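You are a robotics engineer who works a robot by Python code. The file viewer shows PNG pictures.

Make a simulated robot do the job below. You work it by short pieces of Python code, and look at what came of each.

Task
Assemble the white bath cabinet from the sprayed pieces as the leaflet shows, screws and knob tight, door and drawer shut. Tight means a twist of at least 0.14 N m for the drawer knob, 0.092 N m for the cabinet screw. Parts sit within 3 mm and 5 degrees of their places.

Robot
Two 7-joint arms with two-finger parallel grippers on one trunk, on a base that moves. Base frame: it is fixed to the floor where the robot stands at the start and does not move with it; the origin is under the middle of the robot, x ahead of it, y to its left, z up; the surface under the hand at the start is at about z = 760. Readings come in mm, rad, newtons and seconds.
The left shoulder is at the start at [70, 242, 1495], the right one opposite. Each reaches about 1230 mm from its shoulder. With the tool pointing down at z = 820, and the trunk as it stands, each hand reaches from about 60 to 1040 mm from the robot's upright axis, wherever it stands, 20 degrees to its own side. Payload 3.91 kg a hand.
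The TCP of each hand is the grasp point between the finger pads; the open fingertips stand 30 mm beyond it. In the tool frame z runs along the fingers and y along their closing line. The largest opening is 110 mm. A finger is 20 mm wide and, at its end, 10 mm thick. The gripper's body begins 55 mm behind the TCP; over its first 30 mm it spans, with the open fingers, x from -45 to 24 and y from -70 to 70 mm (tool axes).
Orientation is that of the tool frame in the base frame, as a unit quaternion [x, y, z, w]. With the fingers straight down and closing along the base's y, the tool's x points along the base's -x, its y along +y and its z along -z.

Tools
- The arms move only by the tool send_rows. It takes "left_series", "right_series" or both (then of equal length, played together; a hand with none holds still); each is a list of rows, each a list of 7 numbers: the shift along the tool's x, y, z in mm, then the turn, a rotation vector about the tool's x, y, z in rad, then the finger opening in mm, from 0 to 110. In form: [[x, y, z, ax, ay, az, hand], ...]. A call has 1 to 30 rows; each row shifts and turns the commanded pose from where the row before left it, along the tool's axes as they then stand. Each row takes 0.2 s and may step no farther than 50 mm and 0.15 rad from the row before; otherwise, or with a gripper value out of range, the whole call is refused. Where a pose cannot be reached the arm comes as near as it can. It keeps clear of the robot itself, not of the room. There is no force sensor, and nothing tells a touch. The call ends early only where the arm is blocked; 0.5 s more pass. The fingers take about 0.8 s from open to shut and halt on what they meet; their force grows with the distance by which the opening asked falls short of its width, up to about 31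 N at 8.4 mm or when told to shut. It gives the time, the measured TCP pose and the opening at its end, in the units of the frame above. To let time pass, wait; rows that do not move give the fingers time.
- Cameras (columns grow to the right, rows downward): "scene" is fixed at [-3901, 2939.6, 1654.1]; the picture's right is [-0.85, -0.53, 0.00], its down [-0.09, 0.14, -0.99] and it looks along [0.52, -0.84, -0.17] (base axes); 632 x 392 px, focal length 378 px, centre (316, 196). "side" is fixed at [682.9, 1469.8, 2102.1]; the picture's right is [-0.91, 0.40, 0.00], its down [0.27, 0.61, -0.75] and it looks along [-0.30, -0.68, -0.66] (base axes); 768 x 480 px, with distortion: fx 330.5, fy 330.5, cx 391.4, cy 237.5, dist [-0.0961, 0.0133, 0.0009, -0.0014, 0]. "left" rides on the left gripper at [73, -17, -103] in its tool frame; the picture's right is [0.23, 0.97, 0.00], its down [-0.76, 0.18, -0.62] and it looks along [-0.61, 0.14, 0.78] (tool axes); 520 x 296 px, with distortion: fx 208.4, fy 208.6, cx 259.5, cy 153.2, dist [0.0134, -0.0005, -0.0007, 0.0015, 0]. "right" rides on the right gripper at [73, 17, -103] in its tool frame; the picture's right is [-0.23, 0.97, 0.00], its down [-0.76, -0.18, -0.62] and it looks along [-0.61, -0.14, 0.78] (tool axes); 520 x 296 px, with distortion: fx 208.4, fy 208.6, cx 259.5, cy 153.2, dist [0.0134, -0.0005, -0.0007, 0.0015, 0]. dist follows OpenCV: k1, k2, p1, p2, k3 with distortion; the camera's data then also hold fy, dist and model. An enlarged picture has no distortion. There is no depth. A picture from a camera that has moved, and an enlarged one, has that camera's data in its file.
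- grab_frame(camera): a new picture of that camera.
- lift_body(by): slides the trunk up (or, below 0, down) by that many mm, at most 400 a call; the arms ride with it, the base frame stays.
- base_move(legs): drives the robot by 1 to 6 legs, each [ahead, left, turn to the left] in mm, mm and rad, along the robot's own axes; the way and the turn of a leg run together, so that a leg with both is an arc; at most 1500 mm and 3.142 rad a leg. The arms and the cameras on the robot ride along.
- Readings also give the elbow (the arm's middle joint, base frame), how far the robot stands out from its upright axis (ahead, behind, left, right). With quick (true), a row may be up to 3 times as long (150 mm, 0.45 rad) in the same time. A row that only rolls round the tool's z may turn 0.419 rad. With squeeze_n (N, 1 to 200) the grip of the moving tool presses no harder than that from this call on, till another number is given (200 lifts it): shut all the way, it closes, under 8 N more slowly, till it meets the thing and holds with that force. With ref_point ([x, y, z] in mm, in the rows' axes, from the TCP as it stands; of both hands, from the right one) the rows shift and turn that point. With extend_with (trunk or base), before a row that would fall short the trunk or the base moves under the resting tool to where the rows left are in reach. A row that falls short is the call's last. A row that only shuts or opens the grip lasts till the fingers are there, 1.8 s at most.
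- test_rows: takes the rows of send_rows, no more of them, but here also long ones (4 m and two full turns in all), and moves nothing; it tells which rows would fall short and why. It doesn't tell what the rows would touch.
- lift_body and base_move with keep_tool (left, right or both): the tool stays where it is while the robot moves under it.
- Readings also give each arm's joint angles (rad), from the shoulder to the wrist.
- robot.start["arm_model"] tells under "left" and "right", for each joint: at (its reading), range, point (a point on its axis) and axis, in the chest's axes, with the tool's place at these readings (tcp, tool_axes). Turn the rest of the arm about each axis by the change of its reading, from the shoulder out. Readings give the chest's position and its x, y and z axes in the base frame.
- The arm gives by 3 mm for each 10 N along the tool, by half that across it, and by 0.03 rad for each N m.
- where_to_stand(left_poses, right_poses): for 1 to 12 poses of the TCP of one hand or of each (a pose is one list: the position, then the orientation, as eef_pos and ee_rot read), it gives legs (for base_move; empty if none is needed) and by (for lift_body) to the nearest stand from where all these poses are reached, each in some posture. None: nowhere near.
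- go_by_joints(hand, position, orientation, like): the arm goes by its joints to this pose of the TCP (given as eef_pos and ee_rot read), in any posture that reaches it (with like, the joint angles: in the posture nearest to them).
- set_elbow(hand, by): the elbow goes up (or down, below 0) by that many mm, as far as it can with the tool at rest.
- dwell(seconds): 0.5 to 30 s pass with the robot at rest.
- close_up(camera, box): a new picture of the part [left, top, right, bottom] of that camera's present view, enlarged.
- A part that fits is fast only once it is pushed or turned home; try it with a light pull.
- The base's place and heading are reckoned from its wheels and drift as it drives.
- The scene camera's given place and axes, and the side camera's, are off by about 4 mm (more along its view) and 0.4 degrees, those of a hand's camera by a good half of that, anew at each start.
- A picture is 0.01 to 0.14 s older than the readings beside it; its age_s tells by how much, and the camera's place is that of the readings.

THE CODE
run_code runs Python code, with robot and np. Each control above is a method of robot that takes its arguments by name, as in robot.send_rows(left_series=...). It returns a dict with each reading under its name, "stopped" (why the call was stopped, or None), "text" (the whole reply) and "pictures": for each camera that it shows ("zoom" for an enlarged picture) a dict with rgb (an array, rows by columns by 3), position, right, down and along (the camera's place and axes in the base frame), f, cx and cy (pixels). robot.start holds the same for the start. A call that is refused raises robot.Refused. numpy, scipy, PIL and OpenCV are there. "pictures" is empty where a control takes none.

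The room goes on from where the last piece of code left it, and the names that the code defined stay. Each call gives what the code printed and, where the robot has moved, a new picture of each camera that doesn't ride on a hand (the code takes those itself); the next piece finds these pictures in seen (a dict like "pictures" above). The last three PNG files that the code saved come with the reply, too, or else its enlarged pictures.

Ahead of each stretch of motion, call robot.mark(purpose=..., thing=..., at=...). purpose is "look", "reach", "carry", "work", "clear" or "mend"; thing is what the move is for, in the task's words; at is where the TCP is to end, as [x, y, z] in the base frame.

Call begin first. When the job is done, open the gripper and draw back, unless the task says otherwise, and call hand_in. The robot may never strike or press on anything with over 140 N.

Request:
begin()

```text
The code runs in /workdir/runs/start0.
t: 0.0
left_eef_pos: [554.2, 421.2, 1077.3]
left_ee_rot: [0.0, 1.0, -0.001, -0.001]
left_width: 109.9
left_joint angles: [0.201, 1.131, -0.457, 2.168, 1.082, -1.627, 0.728]
left_elbow: [152.6, 726.9, 1262.9]
right_eef_pos: [737.7, -46.3, 998.0]
right_ee_rot: [0.0, 1.0, 0.0, -0.001]
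right_width: 110.1
right_joint angles: [0.403, 0.058, -0.428, 1.679, 0.236, -2.012, 0.482]
right_elbow: [313.4, -260.0, 1010.2]
trunk travel left (down, up): [-940.0, 0.0]
robot x, y, heading: [0.9, 2.1, 0.0]
stands out: [803.0, 270.0, 829.0, 331.0]
chest position: [10.7, 7.1, 1494.8]
chest axes: [[1.0, 0.0, -0.007], [0.0, 1.0, -0.0037], [0.007, 0.0037, 1.0]]
at 0 s; pictures: scene, side
```

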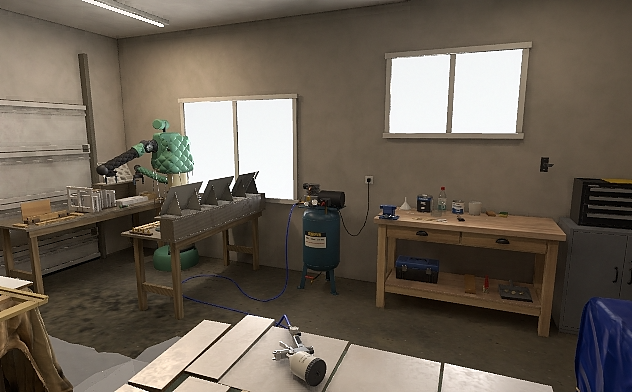

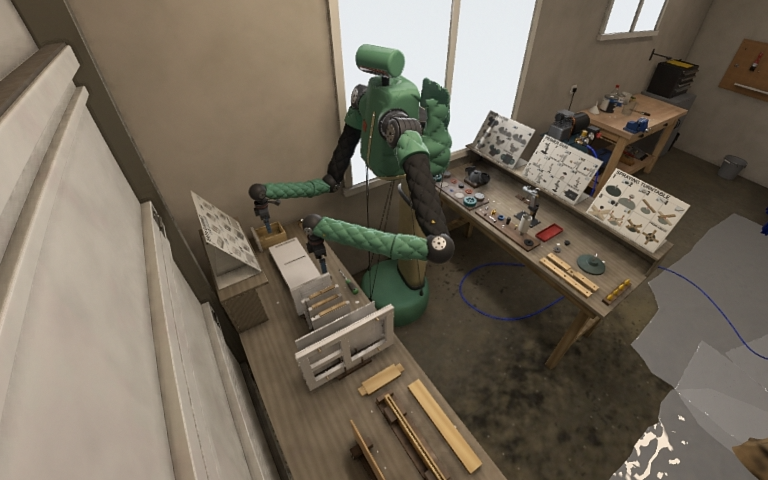

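```python
from PIL import Image
import cv2, json
def save(p,name,scale=1):
    im=Image.fromarray(p['rgb'].astype(np.uint8))
    if scale!=1: im=im.resize((int(im.width*scale),int(im.height*scale)),Image.LANCZOS)
    im.save(name)
print({k:v for k,v in robot.start.items() if k not in('pictures','text')})
L=robot.grab_frame(camera='left'); R=robot.grab_frame(camera='right')
print(L['text'])
print({k:v for k,v in L['pictures']['left'].items() if k!='rgb'})
save(L['pictures']['left'],'l.png',2); save(R['pictures']['right'],'r.png',2)
z=robot.close_up(camera='side',box=[180,170,440,400])
print(z['text'])
save(z['pictures']['zoom'],'z.png')
print({k:v for k,v in z['pictures']['zoom'].items() if k!='rgb'}, z['pictures']['zoom']['rgb'].shape)
```

```text
{'stopped': None, 't': 0.0, 'left_eef_pos': [554.2, 421.2, 1077.3], 'left_ee_rot': [0.0, 1.0, -0.001, -0.001], 'left_width': 109.9, 'left_joint angles': [0.201, 1.131, -0.457, 2.168, 1.082, -1.627, 0.728], 'left_elbow': [152.6, 726.9, 1262.9], 'right_eef_pos': [737.7, -46.3, 998.0], 'right_ee_rot': [0.0, 1.0, 0.0, -0.001], 'right_width': 110.1, 'right_joint angles': [0.403, 0.058, -0.428, 1.679, 0.236, -2.012, 0.482], 'right_elbow': [313.4, -260.0, 1010.2], 'trunk travel left (down, up)': [-940.0, 0.0], 'robot x, y, heading': [0.9, 2.1, 0.0], 'stands out': [803.0, 270.0, 829.0, 331.0], 'chest position': [10.7, 7.1, 1494.8], 'chest axes': [[1.0, 0.0, -0.007], [0.0, 1.0, -0.0037], [0.007, 0.0037, 1.0]], 'arm_model': {'left': {'at': [0.20106, 1.13185, -0.45763, 2.1677, 1.08158, -1.6263, 0.72745], 'range': [[-1.15192, 2.96706], [-0.40143, 2.56563], [-2.56563, 2.56563], [0.03491, 2.51327], [-2.86234, 2.86234], [-2.00713, 2.00713], [-3.00197, 3.00197]], 'point': [[59.5, 150.3, 1.7], [59.5, 236.9, 2.1], [73.7, 384.0, -64.9], [142.6,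 720.3, -228.7], [284.3, 638.2, -236.0], [537.2, 412.7, -215.3], [537.9, 413.0, -270.3]], 'axis': [[0.0, -1.0, -0.0037], [0.9784, -0.0007, 0.2066], [-0.0878, -0.9067, 0.4125], [-0.2646, -0.378, -0.8872], [-0.745, 0.6643, -0.0608], [-0.6649, -0.7468, -0.0132], [-0.0128, -0.0063, 0.9999]], 'slides': [False, False, False, False, False, False, False], 'tcp': [539.7, 413.8, -405.3], 'tool_axes': [[-0.9999, 0.0001, -0.0128], [0.0, 1.0, 0.0063], [0.0128, 0.0063, -0.9999]]}, 'right': {'at': [0.40352, 0.05777, -0.4283, 1.67918, 0.23614, -2.01167, 0.48241], 'range': [[-1.15192, 2.96706], [-0.40143, 2.56563], [-2.56563, 2.56563], [0.03491, 2.51327], [-2.86234, 2.86234], [-2.00713, 2.00713], [-3.00197, 3.00197]], 'point': [[59.5, -161.5, 0.6], [59.5, -248.1, 0.2], [124.2, -256.9, -148.3], [306.3, -262.1, -482.2], [451.5, -195.8, -444.4], [721.6, -54.3, -295.1], [722.3, -54.0, -350.1]], 'axis': [[0.0, -1.0, -0.0037], [-0.9169, 0.0015, -0.3991], [0.3985, -0.0542, -0.9156], [0.3599, -0.9089, 0.2105], [0.7956, 0.4168, 0.4397], [0.4639, -0.8859, 0.0004], [0.013, 0.0063, -0.9999]], 'slides': [False, False, False, False, False, False, False], 'tcp': [724.0, -53.1, -485.1], 'tool_axes': [[-0.9999, 0.0, -0.013], [-0.0001, 1.0, 0.0063], [0.013, 0.0063, -0.9999]]}}}
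taken
{'position': array([ 482.3,  404.9, 1181.2]), 'right': array([-0.2278,  0.9737, -0.0013]), 'down': array([0.7621, 0.1792, 0.6223]), 'along': array([ 0.6062,  0.1408, -0.7828]), 'f': 208.4, 'cx': 259.5, 'cy': 153.2, 'fy': 208.6, 'dist': array([ 0.0134, -0.0005, -0.0007,  0.0015,  0.    ]), 'model': 'radial', 'age_s': 0.026}
1.97 times; it has an f, cx and cy of its own
{'position': array([ 682.9, 1469.8, 2102.1]), 'right': array([-0.9144,  0.4047,  0.    ]), 'down': array([ 0.2683,  0.6062, -0.7487]), 'along': array([-0.303 , -0.6846, -0.6629]), 'f': 651.8, 'cx': 556.1, 'cy': 139.3, 'age_s': 0.088} (480, 768, 3)
at 0 s; pictures: l.png, r.png, z.png
```

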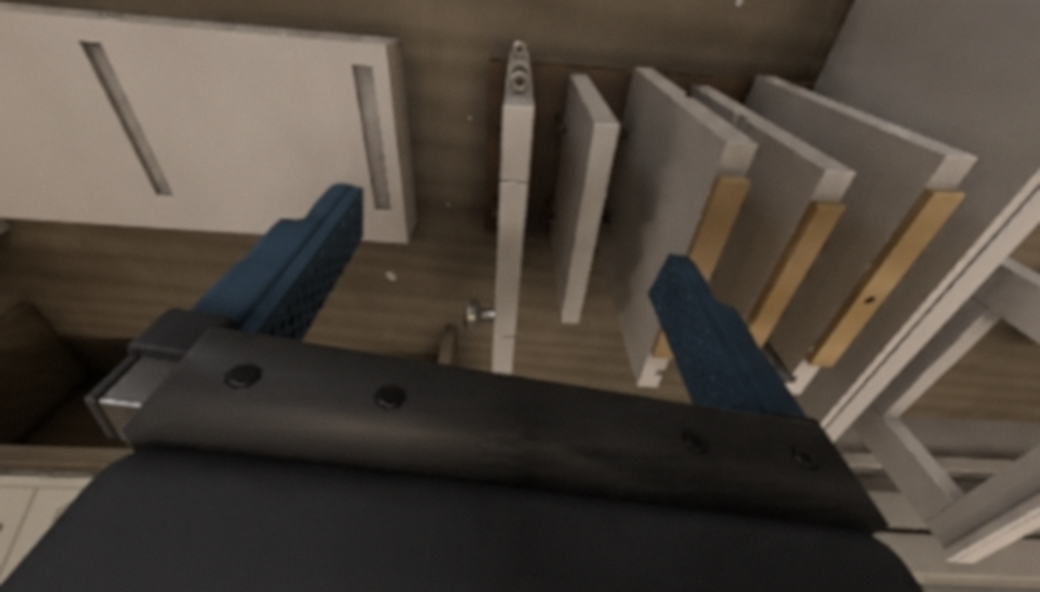

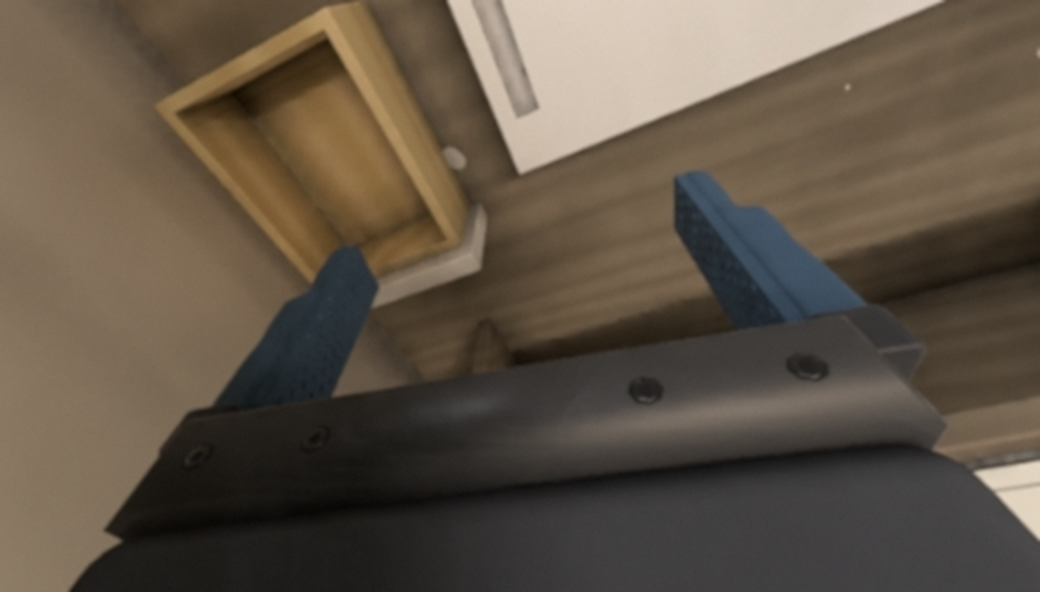

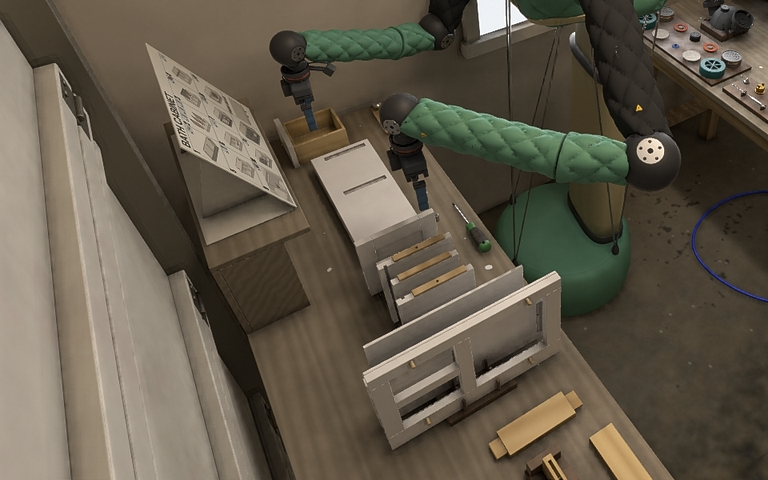

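```python
def cu(cam,box,name=None):
    z=robot.close_up(camera=cam,box=list(map(float,box)))
    p=z['pictures']['zoom']
    if name: save(p,name)
    return p
z1=cu('side',[178,185,278,285],'z1.png')
z2=cu('side',[240,210,368,290],'z2.png')
z3=cu('side',[270,260,398,340],'z3.png')
print(z1['f'],z2['f'])
```

```text
1521.1 1935.0
at 0 s; pictures: z1.png, z2.png, z3.png
```

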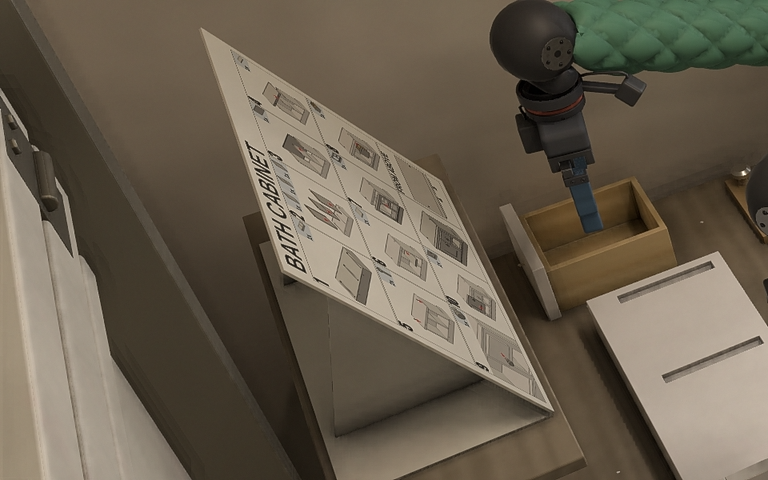

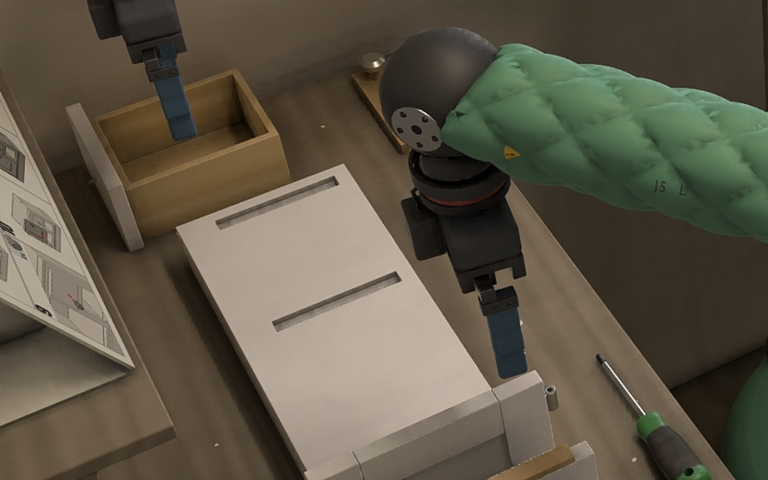

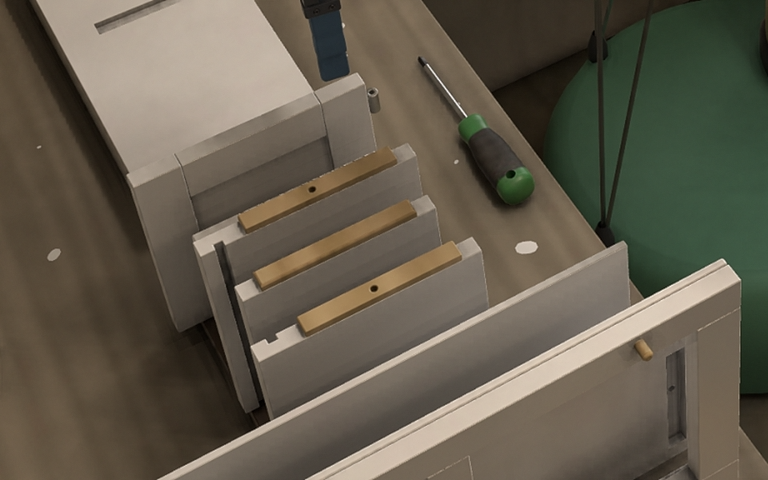

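```python
def ray(p,u,v):
    if 'dist' in p and p.get('dist') is not None:
        K=np.array([[p['f'],0,p['cx']],[0,p.get('fy',p['f']),p['cy']],[0,0,1.]])
        x,y=cv2.undistortPoints(np.array([[[u,v]]],float),K,np.array(p['dist'],float))[0,0]
    else:
        x=(u-p['cx'])/p['f']; y=(v-p['cy'])/p['f']
    d=np.array(p['right'])*x+np.array(p['down'])*y+np.array(p['along'])
    return np.array(p['position'],float), d/np.linalg.norm(d)
def proj(p,X):
    X=np.asarray(X,float); d=X-np.array(p['position'])
    x=d@np.array(p['right']); y=d@np.array(p['down']); z=d@np.array(p['along'])
    x=x/z;y=y/z
    if 'dist' in p and p.get('dist') is not None:
        k1,k2,p1,p2,k3=p['dist']; r2=x*x+y*y; f=1+k1*r2+k2*r2*r2+k3*r2**3
        x,y=x*f+2*p1*x*y+p2*(r2+2*x*x), y*f+p1*(r2+2*y*y)+2*p2*x*y
    return np.stack([p['cx']+p['f']*x, p['cy']+p.get('fy',p['f'])*y],-1)
def onz(p,u,v,z):
    o,d=ray(p,u,v); return o+d*(z-o[2])/d[2]
def onplane(p,u,v,n,c):
    o,d=ray(p,u,v); n=np.array(n,float); return o+d*(c-o@n)/(d@n)
def tri(*obs):
    A=np.zeros((3,3));b=np.zeros(3);rs=[]
    for p,u,v in obs:
        o,d=ray(p,u,v); M=np.eye(3)-np.outer(d,d); A+=M;b+=M@o; rs.append((o,M))
    X=np.linalg.solve(A,b)
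    return X,[round(float(np.linalg.norm(M@(X-o))),2) for o,M in rs]
np.set_printoptions(precision=1,suppress=True,linewidth=150)
src=np.float32([[284,275],[201,28],[415,163],[553,412]])
W,H=1400,1000
Hm=cv2.getPerspectiveTransform(src,np.float32([[0,0],[W,0],[W,H],[0,H]]))
za=cu('side',[185,187,265,267])
# map z1 px -> za px
def m(p,q,pt): 
    o,d=ray(p,*pt); return proj(q,o+d*1000)
src2=np.float32([m(z1,za,s) for s in src])
Hm=cv2.getPerspectiveTransform(src2,np.float32([[0,0],[W,0],[W,H],[0,H]]))
Image.fromarray(cv2.warpPerspective(za['rgb'],Hm,(W,H),flags=cv2.INTER_CUBIC)).save('leaf.png')
print(za['f'])
```

```text
1907.2
at 0 s; pictures: leaf.png
```

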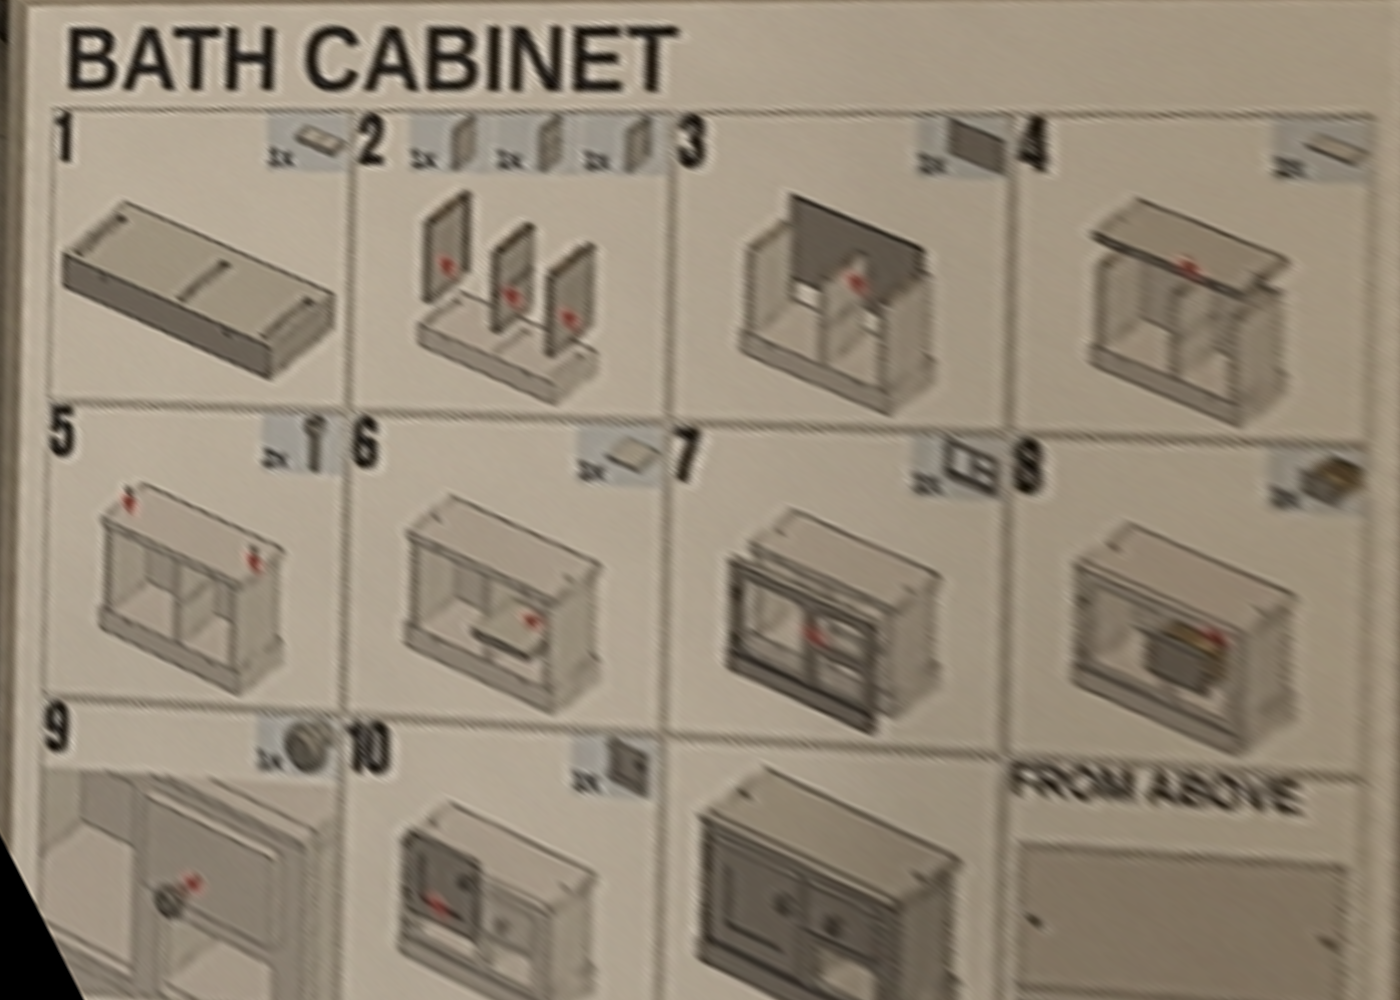

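```python
z4=cu('side',[285,295,413,395],'z4.png')
z5=cu('side',[340,355,500,480],'z5.png')
s1=cu('scene',[0,160,160,260],'s1.png')
```

```text
at 0 s; pictures: z4.png, z5.png, s1.png
```

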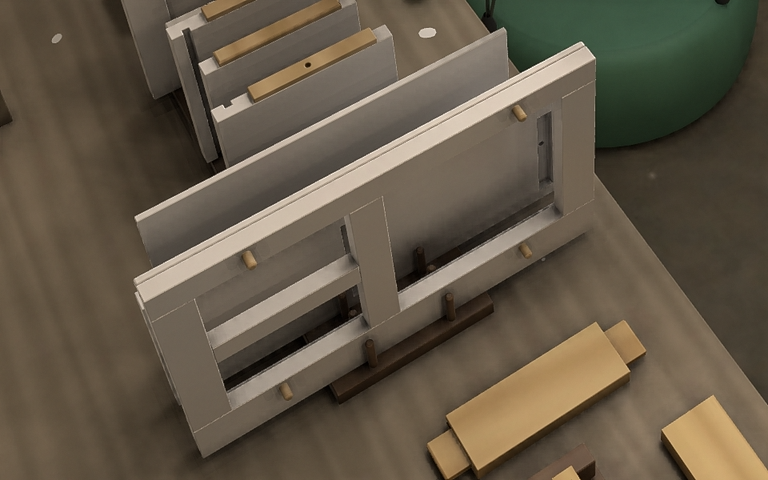

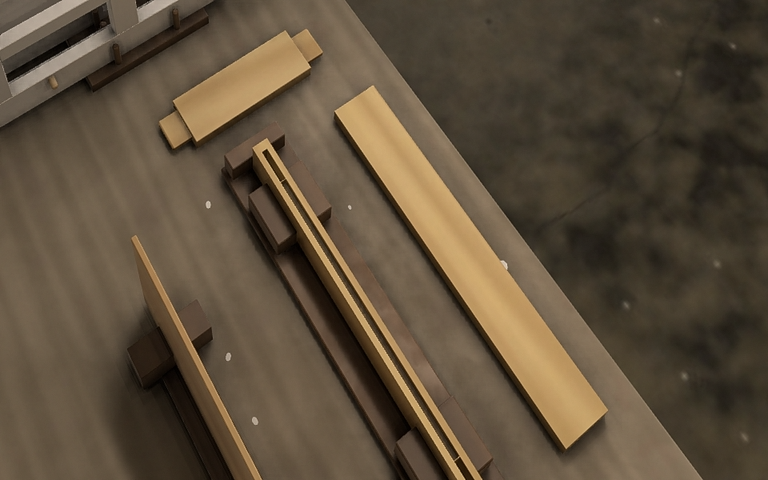

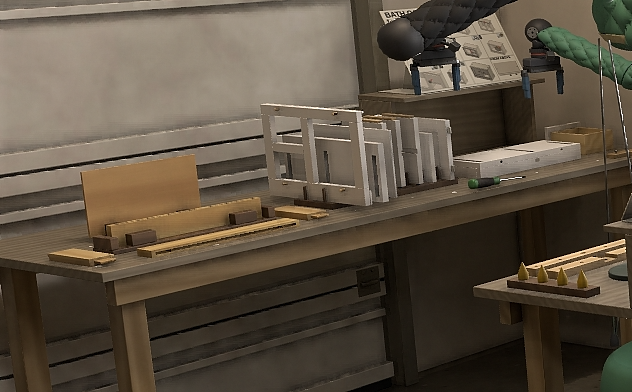

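```python
s2=cu('scene',[60,175,165,240],'s2.png')
l1=cu('left',[220,0,420,114],'l1.png')
l2=cu('left',[220,100,420,214],'l2.png')
print(s2['f'],l1['f'],l1['rgb'].shape)
```

```text
2274.5 544.2 (295, 520, 3)
at 0 s; pictures: s2.png, l1.png, l2.png
```

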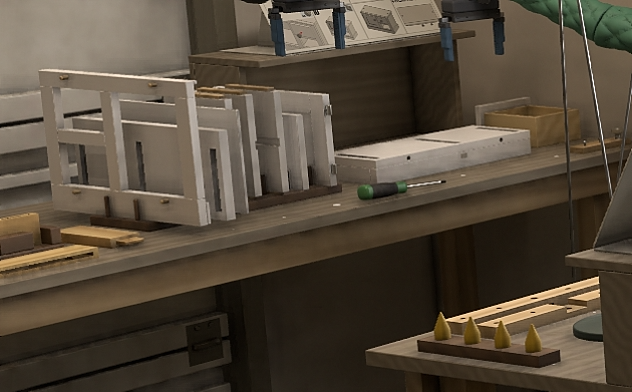

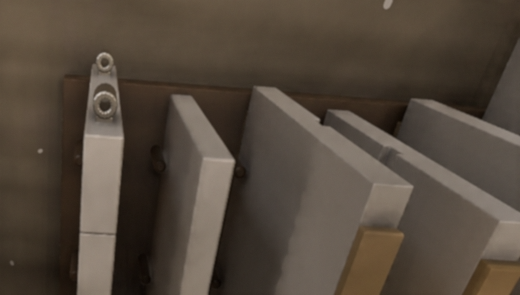

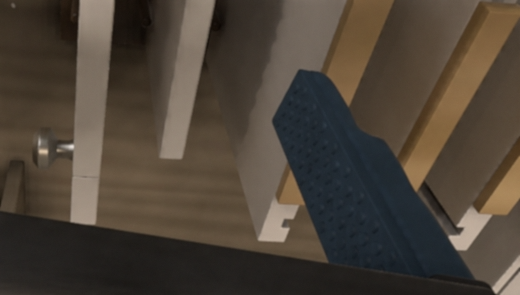

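```python
Lp=L['pictures']['left'];Rp=R['pictures']['right']
# base top corners
print('base far-right', tri((z2,177,228),(Rp,520/2,174/2)))
print('base far-right', tri((z1,587,300),(Rp,520/2,174/2)))
print('base near-right', tri((z2,345,164),(s2,530,130)))
print('base near-left', tri((Lp,387/2,39/2),(s2,377,159)))
for nm,(p,u,v) in dict(a=(z2,177,228),b=(z2,345,164),c=(Lp,387/2,39/2),d=(Lp,408/2,242/2),e=(Rp,260,87)).items():
    print(nm,[onz(p,u,v,z) for z in (800,810)])
print('driver',onz(z3,421,60,765),onz(z3,516,188,775))
print('knob',onz(z2,372,62,790))
h1=cu('side',[282,205,332,245],'h1.png')
h2=cu('scene',[130,188,180,218],'h2.png')
h3=cu('scene',[108,188,158,218],'h3.png')
```

```text
base far-right (array([772.8, -54.1, 819.3]), [2.84, 2.84])
base far-right (array([772.1, -53.9, 822.2]), [3.18, 3.18])
base near-right (array([607.4, -93.3, 811.5]), [0.02, 0.02])
base near-left (array([538.8, 310.8, 814.3]), [7.65, 7.65])
a [array([776.8, -78.9, 800. ]), array([776.1, -67. , 810. ])]
b [array([ 606.8, -107.2,  800. ]), array([607.4, -95.1, 810. ])]
c [array([544.7, 314.2, 800. ]), array([543.1, 316.6, 810. ])]
d [array([720.7, 341.5, 800. ]), array([714.4, 343.2, 810. ])]
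e [array([777., -55., 800.]), array([773.3, -54.1, 810. ])]
driver [443.5 221.  765. ] [414.4 409.8 775. ]
knob [ 544.7 -275.4  790. ]
at 0 s; pictures: h1.png, h2.png, h3.png
```

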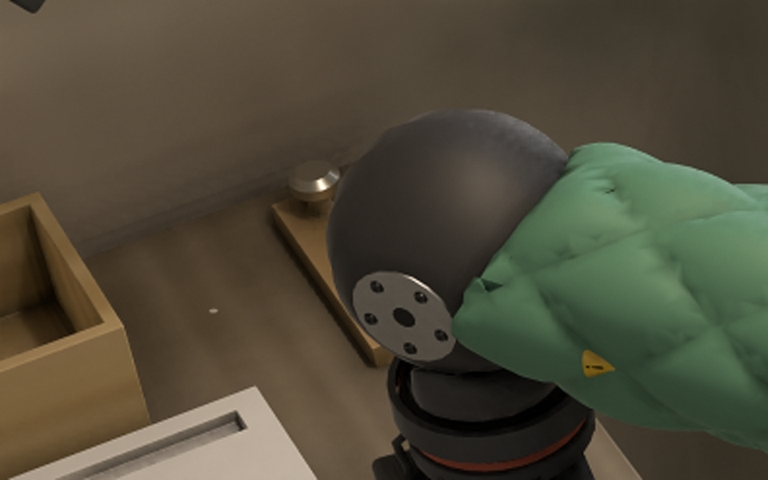

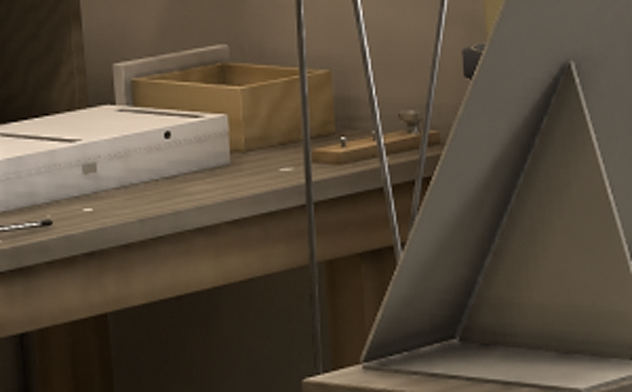

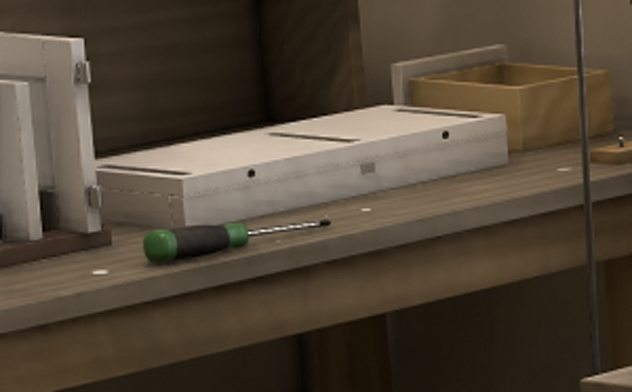

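```python
import time
SZ={'left':(520,296),'right':(520,296),'side':(768,480),'scene':(632,392)}
def mosaic(cam,box,k=4.0,name=None):
    # undistorted sharp picture of box (pixel box of the plain view), k times enlarged
    W,H=SZ[cam]
    base=robot.grab_frame(camera=cam); bp=base['pictures'][cam]
    l,t,r,b=box
    f=bp['f']*k
    out=dict(position=bp['position'],right=bp['right'],down=bp['down'],along=bp['along'],f=f,cx=(bp['cx']-l)*k,cy=(bp['cy']-t)*k,cam=cam)
    ow,oh=int((r-l)*k),int((b-t)*k)
    acc=np.zeros((oh,ow,3));wt=np.zeros((oh,ow))
    tw,th=W/k,H/k
    nx=max(1,int(np.ceil((r-l-tw)/(tw*0.88)))+1); ny=max(1,int(np.ceil((b-t-th)/(th*0.88)))+1)
    xs=np.linspace(l,r-tw,nx) if nx>1 else [(l+r-tw)/2]; ys=np.linspace(t,b-th,ny) if ny>1 else [(t+b-th)/2]
    for y in ys:
        for x in xs:
            x=min(max(x,0),W-tw);y=min(max(y,0),H-th)
            p=cu(cam,[x,y,x+tw,y+th])
            s=f/p['f']
            M=np.array([[s,0,out['cx']-s*p['cx']],[0,s,out['cy']-s*p['cy']]])
            h,w=p['rgb'].shape[:2]
            wx=np.minimum(np.arange(w),np.arange(w)[::-1])+.01; wy=np.minimum(np.arange(h),np.arange(h)[::-1])+.01
            ww=np.minimum(np.minimum(wx[None,:],wy[:,None]),20)
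            a=cv2.warpAffine(p['rgb'].astype(np.float32),M,(ow,oh),flags=cv2.INTER_CUBIC,borderMode=cv2.BORDER_REPLICATE)
            w2=cv2.warpAffine(ww.astype(np.float32),M,(ow,oh))
            acc+=a*w2[...,None];wt+=w2
    out['rgb']=np.clip(acc/np.maximum(wt,1e-6)[...,None],0,255).astype(np.uint8)
    if name: save(out,name)
    return out
t0=time.time()
ML0=mosaic('left',[160,0,520,215],4,'ml0.png')
ML0b=mosaic('left',[0,0,260,140],4,'ml0b.png')
MR0=mosaic('right',[60,0,480,200],3.5,'mr0.png')
print(time.time()-t0)
print(robot.grab_frame(camera='left').keys())
```

```text
33.27494525909424
dict_keys(['stopped', 'text', 'taken', 'pictures'])
at 0 s; pictures: ml0.png, ml0b.png, mr0.png
```

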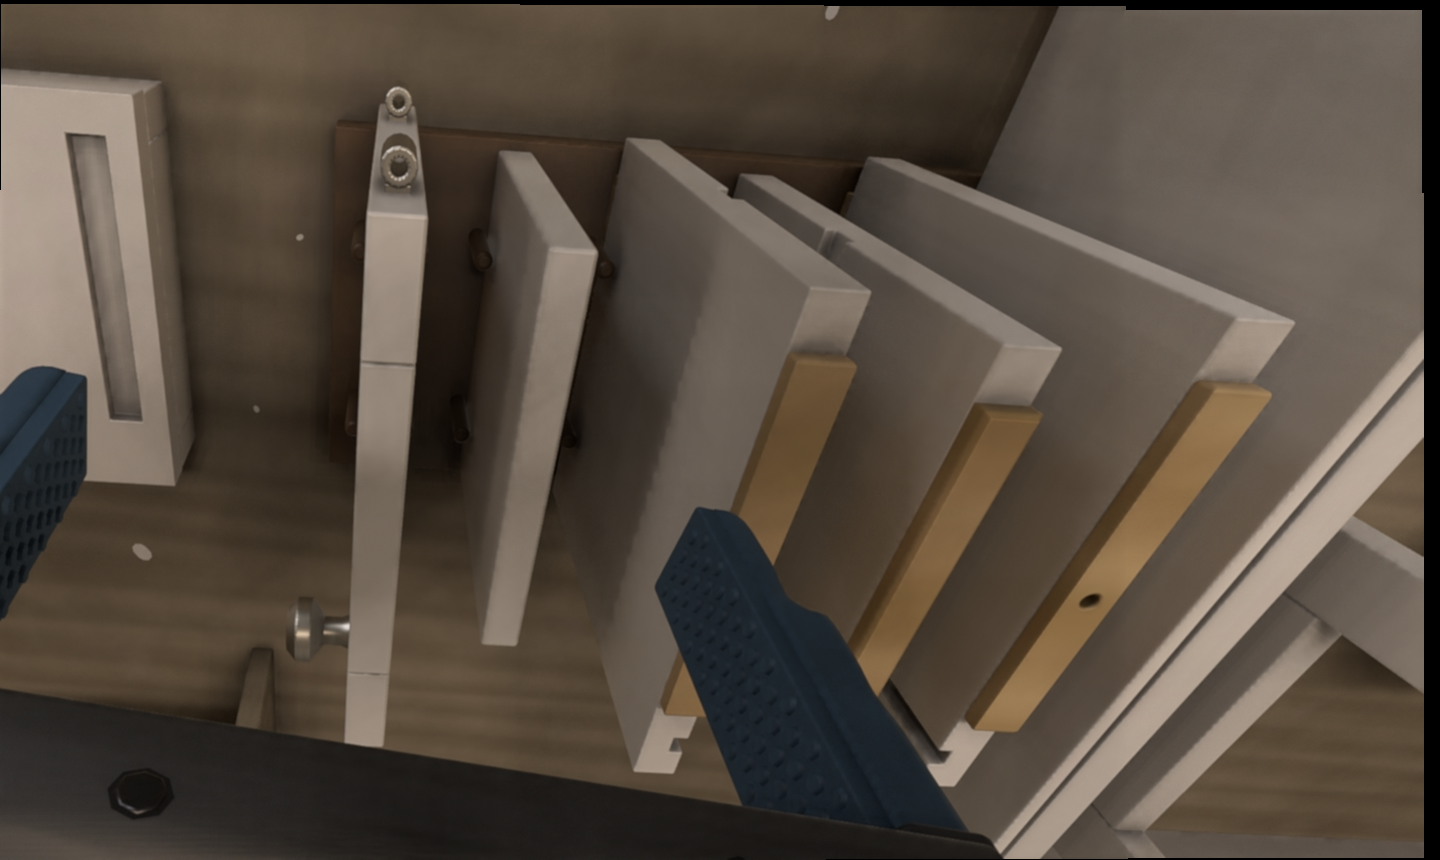

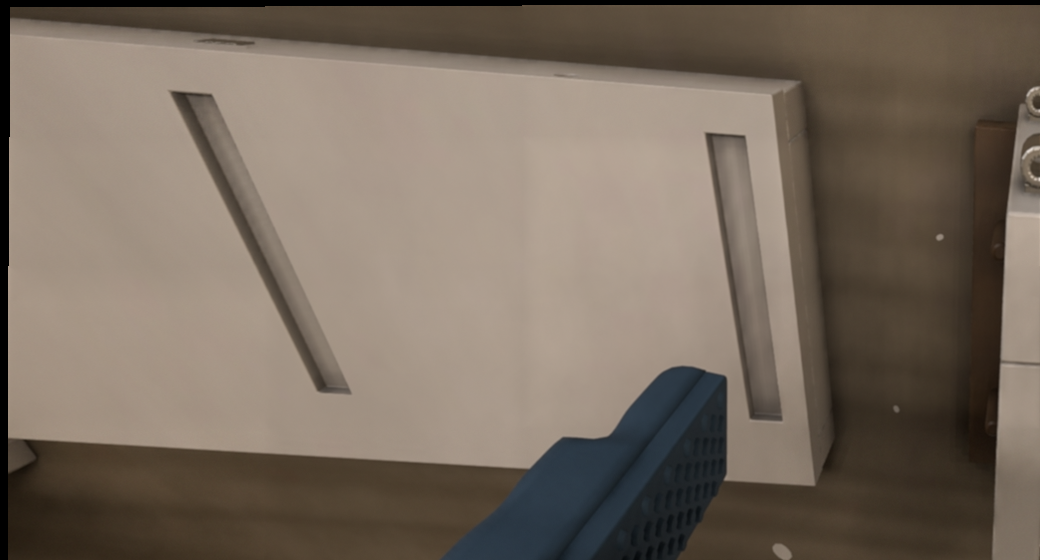

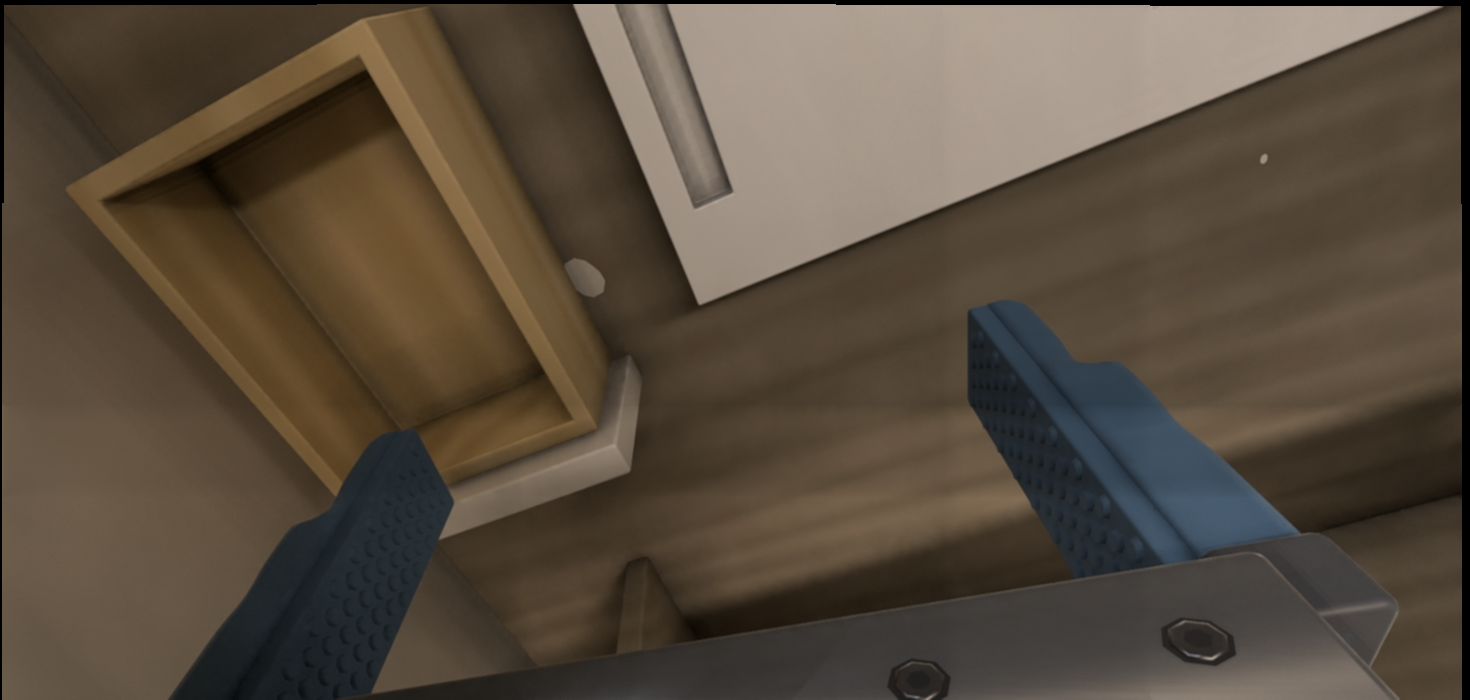

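```python
t0=time.time()
MS0=mosaic('side',[235,205,415,400],6,'ms0.png')
MC0=mosaic('scene',[60,175,180,222],6,None)
save(MC0,'mc0.png',2)
print(time.time()-t0)
import pickle
```

```text
14.809309244155884
at 0 s; pictures: ms0.png, mc0.png
```

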